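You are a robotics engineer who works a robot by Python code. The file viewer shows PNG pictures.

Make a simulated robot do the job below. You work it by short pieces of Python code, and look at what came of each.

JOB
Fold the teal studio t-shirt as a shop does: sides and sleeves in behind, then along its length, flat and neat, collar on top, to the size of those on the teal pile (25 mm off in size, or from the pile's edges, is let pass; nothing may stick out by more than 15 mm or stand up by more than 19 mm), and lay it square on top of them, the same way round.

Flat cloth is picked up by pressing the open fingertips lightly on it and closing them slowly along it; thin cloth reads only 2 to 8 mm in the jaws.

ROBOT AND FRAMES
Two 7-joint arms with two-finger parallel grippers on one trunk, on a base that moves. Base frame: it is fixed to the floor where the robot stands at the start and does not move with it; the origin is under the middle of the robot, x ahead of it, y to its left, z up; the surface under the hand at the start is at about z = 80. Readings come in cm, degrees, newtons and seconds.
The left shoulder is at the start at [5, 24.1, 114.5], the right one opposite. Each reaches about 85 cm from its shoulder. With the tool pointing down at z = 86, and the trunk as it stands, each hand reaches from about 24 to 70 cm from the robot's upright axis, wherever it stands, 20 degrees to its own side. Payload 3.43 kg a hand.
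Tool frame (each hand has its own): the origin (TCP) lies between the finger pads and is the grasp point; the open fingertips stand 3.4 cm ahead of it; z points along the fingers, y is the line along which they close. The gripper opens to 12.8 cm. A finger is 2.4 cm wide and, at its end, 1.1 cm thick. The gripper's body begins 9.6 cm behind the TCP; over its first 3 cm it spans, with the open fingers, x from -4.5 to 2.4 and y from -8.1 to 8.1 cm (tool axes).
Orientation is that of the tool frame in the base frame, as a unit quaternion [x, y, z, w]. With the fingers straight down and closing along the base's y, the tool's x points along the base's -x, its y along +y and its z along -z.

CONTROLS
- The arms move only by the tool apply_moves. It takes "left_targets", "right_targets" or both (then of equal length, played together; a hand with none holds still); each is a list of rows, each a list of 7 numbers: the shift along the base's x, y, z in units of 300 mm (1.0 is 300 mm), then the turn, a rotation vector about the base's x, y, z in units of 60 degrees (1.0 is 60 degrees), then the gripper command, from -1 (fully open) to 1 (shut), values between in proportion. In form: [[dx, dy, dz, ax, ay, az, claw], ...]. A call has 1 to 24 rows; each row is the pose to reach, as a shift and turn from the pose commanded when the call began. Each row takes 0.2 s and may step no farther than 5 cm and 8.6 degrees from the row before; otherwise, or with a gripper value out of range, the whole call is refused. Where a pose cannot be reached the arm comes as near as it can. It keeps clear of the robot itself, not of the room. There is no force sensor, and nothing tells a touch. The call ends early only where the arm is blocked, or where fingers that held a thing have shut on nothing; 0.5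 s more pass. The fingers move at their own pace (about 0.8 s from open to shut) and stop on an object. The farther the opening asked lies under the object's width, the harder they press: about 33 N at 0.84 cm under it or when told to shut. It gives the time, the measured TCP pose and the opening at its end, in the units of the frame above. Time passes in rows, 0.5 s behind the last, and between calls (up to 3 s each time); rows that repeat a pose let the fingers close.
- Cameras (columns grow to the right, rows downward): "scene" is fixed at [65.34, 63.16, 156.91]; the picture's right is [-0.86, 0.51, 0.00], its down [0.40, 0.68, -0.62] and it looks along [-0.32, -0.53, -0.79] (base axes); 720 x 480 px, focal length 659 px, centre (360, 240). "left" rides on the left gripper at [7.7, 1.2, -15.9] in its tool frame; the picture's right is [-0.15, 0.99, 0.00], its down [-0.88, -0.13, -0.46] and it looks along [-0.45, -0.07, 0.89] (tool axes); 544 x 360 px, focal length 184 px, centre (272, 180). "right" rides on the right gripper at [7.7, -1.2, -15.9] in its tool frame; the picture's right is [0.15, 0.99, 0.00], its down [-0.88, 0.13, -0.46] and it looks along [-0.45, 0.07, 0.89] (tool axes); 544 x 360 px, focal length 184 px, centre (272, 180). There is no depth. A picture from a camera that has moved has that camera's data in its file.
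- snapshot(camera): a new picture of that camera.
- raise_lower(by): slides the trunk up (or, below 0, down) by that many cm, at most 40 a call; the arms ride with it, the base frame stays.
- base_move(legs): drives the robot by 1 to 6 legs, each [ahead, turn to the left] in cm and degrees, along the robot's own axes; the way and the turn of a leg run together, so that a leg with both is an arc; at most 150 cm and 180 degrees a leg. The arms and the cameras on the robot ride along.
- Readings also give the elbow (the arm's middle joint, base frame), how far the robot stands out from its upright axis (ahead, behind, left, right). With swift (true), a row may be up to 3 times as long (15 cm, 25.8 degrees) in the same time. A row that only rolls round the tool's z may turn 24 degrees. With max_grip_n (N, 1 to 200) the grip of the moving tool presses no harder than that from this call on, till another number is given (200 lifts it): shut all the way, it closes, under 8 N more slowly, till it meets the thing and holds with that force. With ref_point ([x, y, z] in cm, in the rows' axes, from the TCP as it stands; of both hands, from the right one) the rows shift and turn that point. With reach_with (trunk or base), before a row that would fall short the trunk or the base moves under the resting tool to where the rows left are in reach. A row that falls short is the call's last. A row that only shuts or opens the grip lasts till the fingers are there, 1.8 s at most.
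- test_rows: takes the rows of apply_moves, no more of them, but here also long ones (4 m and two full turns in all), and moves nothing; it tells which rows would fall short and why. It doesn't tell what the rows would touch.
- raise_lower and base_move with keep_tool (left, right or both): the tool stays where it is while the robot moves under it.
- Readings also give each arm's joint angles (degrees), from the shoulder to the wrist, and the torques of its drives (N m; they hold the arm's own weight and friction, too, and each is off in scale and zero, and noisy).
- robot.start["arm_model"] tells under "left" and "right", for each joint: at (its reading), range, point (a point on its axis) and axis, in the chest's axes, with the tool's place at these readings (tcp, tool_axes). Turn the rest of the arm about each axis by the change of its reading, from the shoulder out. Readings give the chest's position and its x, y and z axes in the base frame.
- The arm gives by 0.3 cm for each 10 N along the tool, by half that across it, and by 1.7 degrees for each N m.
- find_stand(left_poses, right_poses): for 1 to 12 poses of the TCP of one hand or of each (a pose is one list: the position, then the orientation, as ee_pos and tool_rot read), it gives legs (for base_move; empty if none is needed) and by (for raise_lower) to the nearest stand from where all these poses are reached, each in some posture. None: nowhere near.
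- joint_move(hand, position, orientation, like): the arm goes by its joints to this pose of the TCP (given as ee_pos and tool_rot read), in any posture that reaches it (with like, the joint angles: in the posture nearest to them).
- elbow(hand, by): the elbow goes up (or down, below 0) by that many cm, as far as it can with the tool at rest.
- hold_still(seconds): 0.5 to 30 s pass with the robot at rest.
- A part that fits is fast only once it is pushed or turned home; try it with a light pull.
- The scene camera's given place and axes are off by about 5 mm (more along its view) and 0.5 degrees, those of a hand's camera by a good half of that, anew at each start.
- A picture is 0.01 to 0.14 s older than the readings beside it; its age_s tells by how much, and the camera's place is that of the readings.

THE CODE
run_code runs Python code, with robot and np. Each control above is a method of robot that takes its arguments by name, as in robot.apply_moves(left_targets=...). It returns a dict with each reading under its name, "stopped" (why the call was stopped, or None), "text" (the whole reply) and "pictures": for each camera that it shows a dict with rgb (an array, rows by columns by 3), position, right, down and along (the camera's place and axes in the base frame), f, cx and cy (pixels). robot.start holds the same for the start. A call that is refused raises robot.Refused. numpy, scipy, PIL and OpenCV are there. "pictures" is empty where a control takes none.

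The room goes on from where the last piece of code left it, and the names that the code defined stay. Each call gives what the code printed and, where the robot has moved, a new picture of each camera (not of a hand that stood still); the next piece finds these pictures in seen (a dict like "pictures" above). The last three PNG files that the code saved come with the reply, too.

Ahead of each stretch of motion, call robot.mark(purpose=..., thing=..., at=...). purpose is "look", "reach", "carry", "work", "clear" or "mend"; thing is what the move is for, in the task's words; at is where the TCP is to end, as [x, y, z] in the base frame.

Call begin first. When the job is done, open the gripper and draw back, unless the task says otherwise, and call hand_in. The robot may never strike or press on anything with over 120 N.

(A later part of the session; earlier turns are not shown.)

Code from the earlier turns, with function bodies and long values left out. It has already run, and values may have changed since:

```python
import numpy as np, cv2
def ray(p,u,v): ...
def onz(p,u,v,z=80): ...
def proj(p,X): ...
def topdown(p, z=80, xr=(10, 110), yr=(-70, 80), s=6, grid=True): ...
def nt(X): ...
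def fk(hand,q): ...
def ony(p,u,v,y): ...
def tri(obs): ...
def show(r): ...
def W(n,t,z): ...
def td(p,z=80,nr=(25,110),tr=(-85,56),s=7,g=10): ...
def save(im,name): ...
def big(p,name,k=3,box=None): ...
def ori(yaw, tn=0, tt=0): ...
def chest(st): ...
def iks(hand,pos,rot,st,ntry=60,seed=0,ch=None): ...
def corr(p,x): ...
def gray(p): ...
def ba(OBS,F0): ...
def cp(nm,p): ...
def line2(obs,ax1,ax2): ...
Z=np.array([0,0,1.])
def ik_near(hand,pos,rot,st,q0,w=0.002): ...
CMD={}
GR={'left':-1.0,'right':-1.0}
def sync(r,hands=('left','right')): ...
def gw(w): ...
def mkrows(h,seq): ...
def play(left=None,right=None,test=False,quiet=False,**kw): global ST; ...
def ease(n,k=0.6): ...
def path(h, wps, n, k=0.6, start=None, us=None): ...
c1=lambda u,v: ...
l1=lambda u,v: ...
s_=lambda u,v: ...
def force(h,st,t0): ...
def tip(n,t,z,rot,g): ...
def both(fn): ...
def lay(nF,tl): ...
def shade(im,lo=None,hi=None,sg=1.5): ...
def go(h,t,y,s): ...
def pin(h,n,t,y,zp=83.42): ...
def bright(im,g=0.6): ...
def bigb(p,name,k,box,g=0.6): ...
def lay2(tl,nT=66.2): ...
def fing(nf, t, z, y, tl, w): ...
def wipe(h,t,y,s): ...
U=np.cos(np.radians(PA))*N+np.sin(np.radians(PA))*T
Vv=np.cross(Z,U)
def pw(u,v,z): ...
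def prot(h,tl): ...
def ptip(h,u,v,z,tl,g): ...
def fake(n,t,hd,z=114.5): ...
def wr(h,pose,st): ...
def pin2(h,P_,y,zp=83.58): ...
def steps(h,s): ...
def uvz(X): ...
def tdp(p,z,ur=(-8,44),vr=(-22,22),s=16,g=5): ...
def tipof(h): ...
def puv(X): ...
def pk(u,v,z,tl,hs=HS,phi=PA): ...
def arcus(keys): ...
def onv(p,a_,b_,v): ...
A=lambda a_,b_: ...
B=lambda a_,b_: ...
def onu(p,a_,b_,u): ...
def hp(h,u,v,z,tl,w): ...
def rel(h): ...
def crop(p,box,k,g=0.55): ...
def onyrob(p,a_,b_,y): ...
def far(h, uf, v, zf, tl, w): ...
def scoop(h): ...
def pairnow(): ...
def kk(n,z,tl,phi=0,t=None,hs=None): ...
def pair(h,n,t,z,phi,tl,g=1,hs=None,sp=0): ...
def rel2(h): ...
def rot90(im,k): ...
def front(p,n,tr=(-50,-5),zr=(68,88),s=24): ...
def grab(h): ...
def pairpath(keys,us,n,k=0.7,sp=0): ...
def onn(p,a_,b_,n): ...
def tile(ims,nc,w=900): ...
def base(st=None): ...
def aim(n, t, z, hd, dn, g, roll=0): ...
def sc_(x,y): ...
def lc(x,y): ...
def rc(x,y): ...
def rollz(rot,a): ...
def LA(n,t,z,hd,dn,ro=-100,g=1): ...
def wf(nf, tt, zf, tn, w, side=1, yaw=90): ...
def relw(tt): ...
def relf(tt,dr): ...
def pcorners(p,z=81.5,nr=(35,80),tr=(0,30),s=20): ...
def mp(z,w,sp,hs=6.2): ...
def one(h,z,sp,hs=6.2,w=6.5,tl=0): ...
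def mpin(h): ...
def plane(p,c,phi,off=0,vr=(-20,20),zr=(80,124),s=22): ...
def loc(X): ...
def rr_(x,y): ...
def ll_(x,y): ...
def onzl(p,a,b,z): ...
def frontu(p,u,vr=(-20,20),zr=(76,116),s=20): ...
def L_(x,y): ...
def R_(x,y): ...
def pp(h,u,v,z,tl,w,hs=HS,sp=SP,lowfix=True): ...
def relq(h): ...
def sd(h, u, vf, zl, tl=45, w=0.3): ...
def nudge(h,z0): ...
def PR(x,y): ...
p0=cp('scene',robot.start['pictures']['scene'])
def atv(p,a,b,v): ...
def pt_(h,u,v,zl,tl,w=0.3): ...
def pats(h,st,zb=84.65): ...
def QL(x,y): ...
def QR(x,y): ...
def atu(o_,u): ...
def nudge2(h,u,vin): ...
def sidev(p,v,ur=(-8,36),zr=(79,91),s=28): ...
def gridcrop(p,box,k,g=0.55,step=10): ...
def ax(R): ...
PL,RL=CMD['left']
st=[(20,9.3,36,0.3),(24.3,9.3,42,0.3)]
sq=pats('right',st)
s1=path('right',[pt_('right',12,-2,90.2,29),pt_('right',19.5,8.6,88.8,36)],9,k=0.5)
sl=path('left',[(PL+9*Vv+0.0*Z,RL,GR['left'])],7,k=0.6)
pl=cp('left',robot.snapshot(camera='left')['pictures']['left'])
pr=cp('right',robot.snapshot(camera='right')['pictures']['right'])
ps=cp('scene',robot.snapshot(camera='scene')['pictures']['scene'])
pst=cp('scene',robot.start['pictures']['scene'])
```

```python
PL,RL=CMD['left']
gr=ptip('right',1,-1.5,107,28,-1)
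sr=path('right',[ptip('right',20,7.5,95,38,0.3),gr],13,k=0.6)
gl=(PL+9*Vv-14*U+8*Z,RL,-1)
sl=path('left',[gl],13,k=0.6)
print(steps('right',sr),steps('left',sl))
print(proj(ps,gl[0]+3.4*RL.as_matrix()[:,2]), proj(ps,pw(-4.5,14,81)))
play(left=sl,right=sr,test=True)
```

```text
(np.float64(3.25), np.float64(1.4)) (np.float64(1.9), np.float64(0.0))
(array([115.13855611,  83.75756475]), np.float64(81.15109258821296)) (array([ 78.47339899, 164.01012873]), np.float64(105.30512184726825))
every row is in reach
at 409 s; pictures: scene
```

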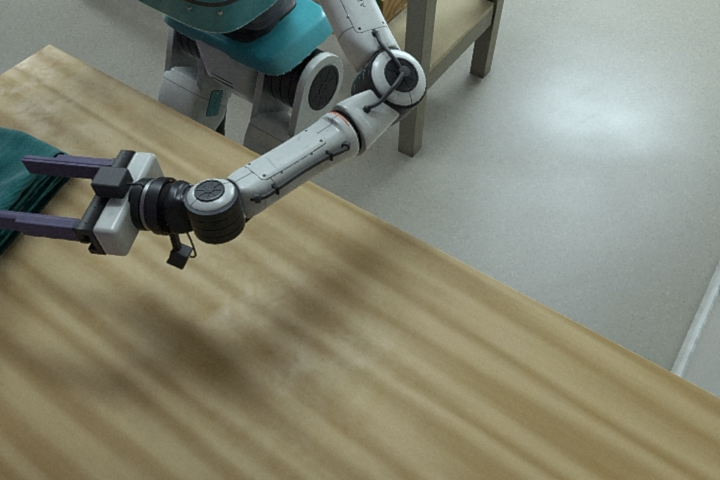

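```python
robot.mark(purpose="clear",thing="teal t-shirt on the teal pile",at=[float(x) for x in gr[0]])
r=play(left=sl,right=sr)
pl=cp('left',robot.snapshot(camera='left')['pictures']['left']); pr=cp('right',robot.snapshot(camera='right')['pictures']['right']); ps=cp('scene',robot.snapshot(camera='scene')['pictures']['scene'])
print(puv(pl['position']),puv(pr['position']))
save(tdp(pr,85.2,ur=(-9,36),vr=(-19,19),s=22),'a.png')
save(np.hstack([tdp(pst,81,ur=(-10,26),vr=(-4,22),s=24,g=2),tdp(ps,81,ur=(-10,26),vr=(-4,22),s=24,g=2)]),'b.png')
save(crop(pl,(130,0,450,130),4)[::-1,::-1].copy(),'c.png')
```

```text
left err 0.08 0.4
right err 0.03 0.3
stopped None
t 412.0
robot x, y, heading [29.71, -47.4, 22.7]
stands out [58.0, 28.0, 57.0, 43.0]
chest position [29.72, -47.02, 114.56]
left nt [ 47.7 -28.  104.8] w 12.76 elbow [ 9.1 -4.4 99.4] q [-23.7, 57.3, 31.8, 115.0, 140.2, -61.2, -69.9]
right nt [ 57.2 -62.6 110. ] w 12.76 elbow [ 35.4 -93.1 128.9] q [121.0, 28.3, -96.9, 102.9, 94.4, -77.3, -29.9]
[-2.95 50.39 98.37] [ -6.95  -9.29 124.84]
at 412 s; pictures: scene, right, left, a.png, b.png, c.png
```

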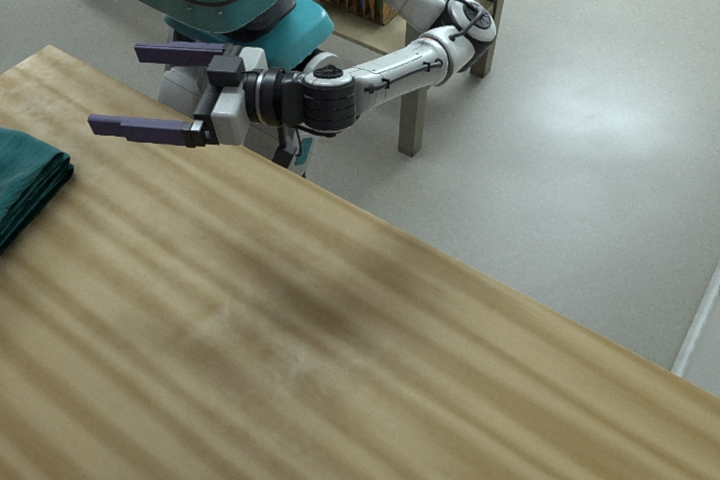

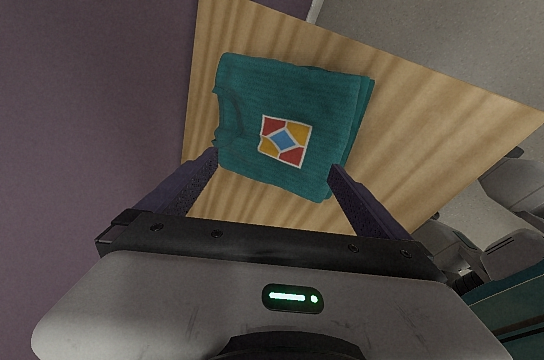

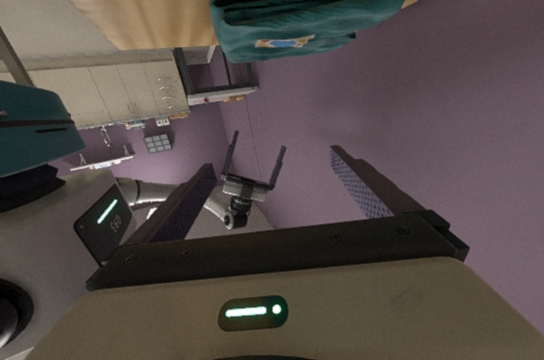

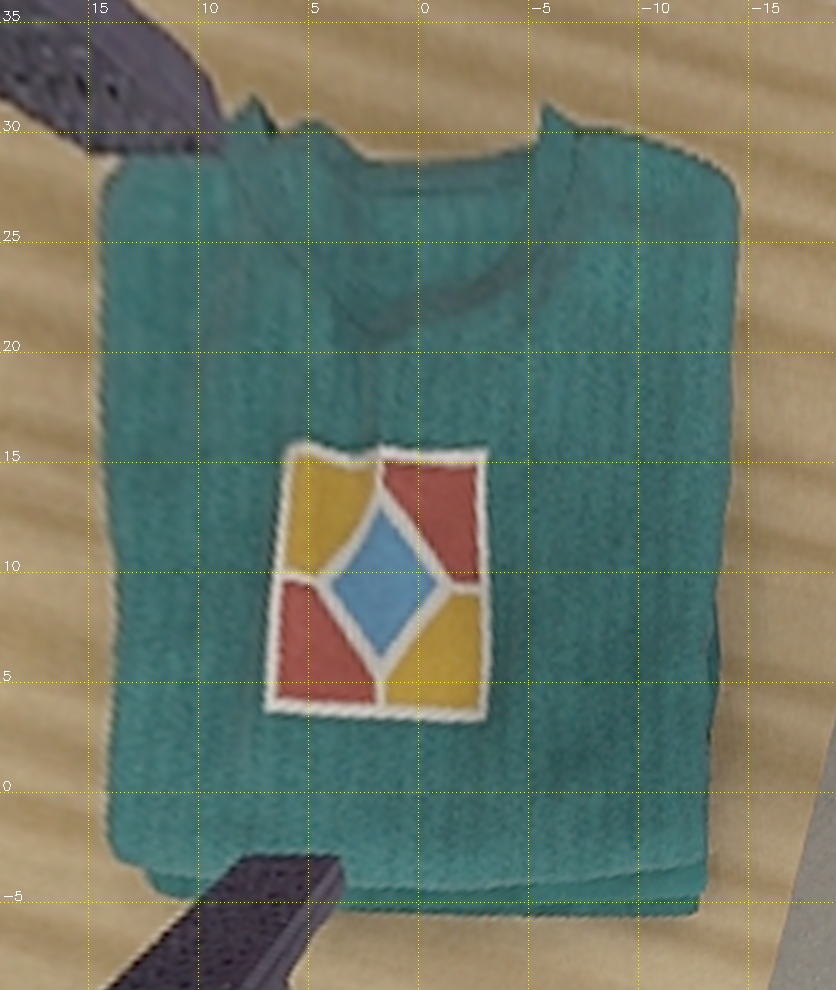

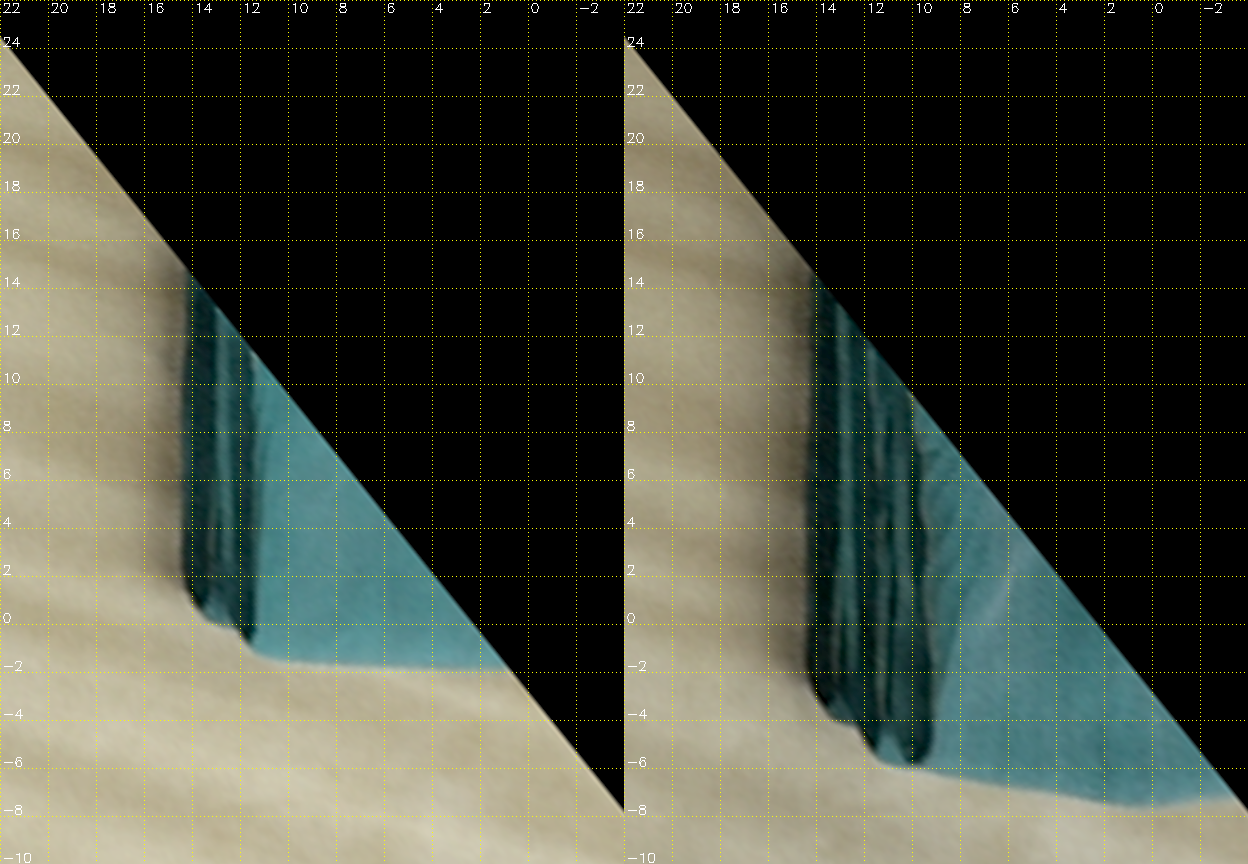

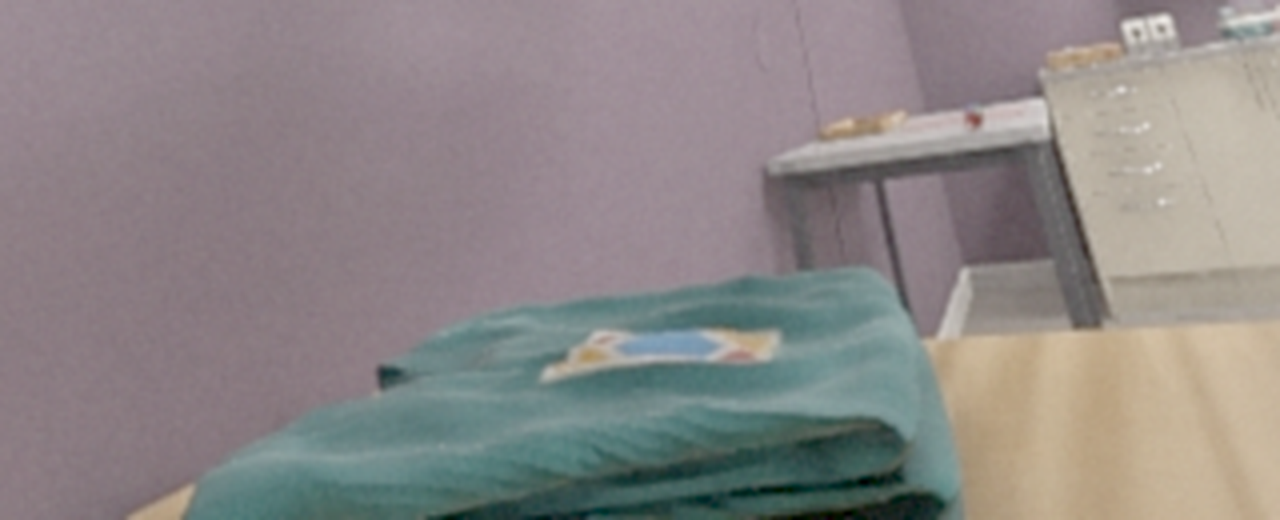

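Request:
hand_in()

```text
Handed in.
```

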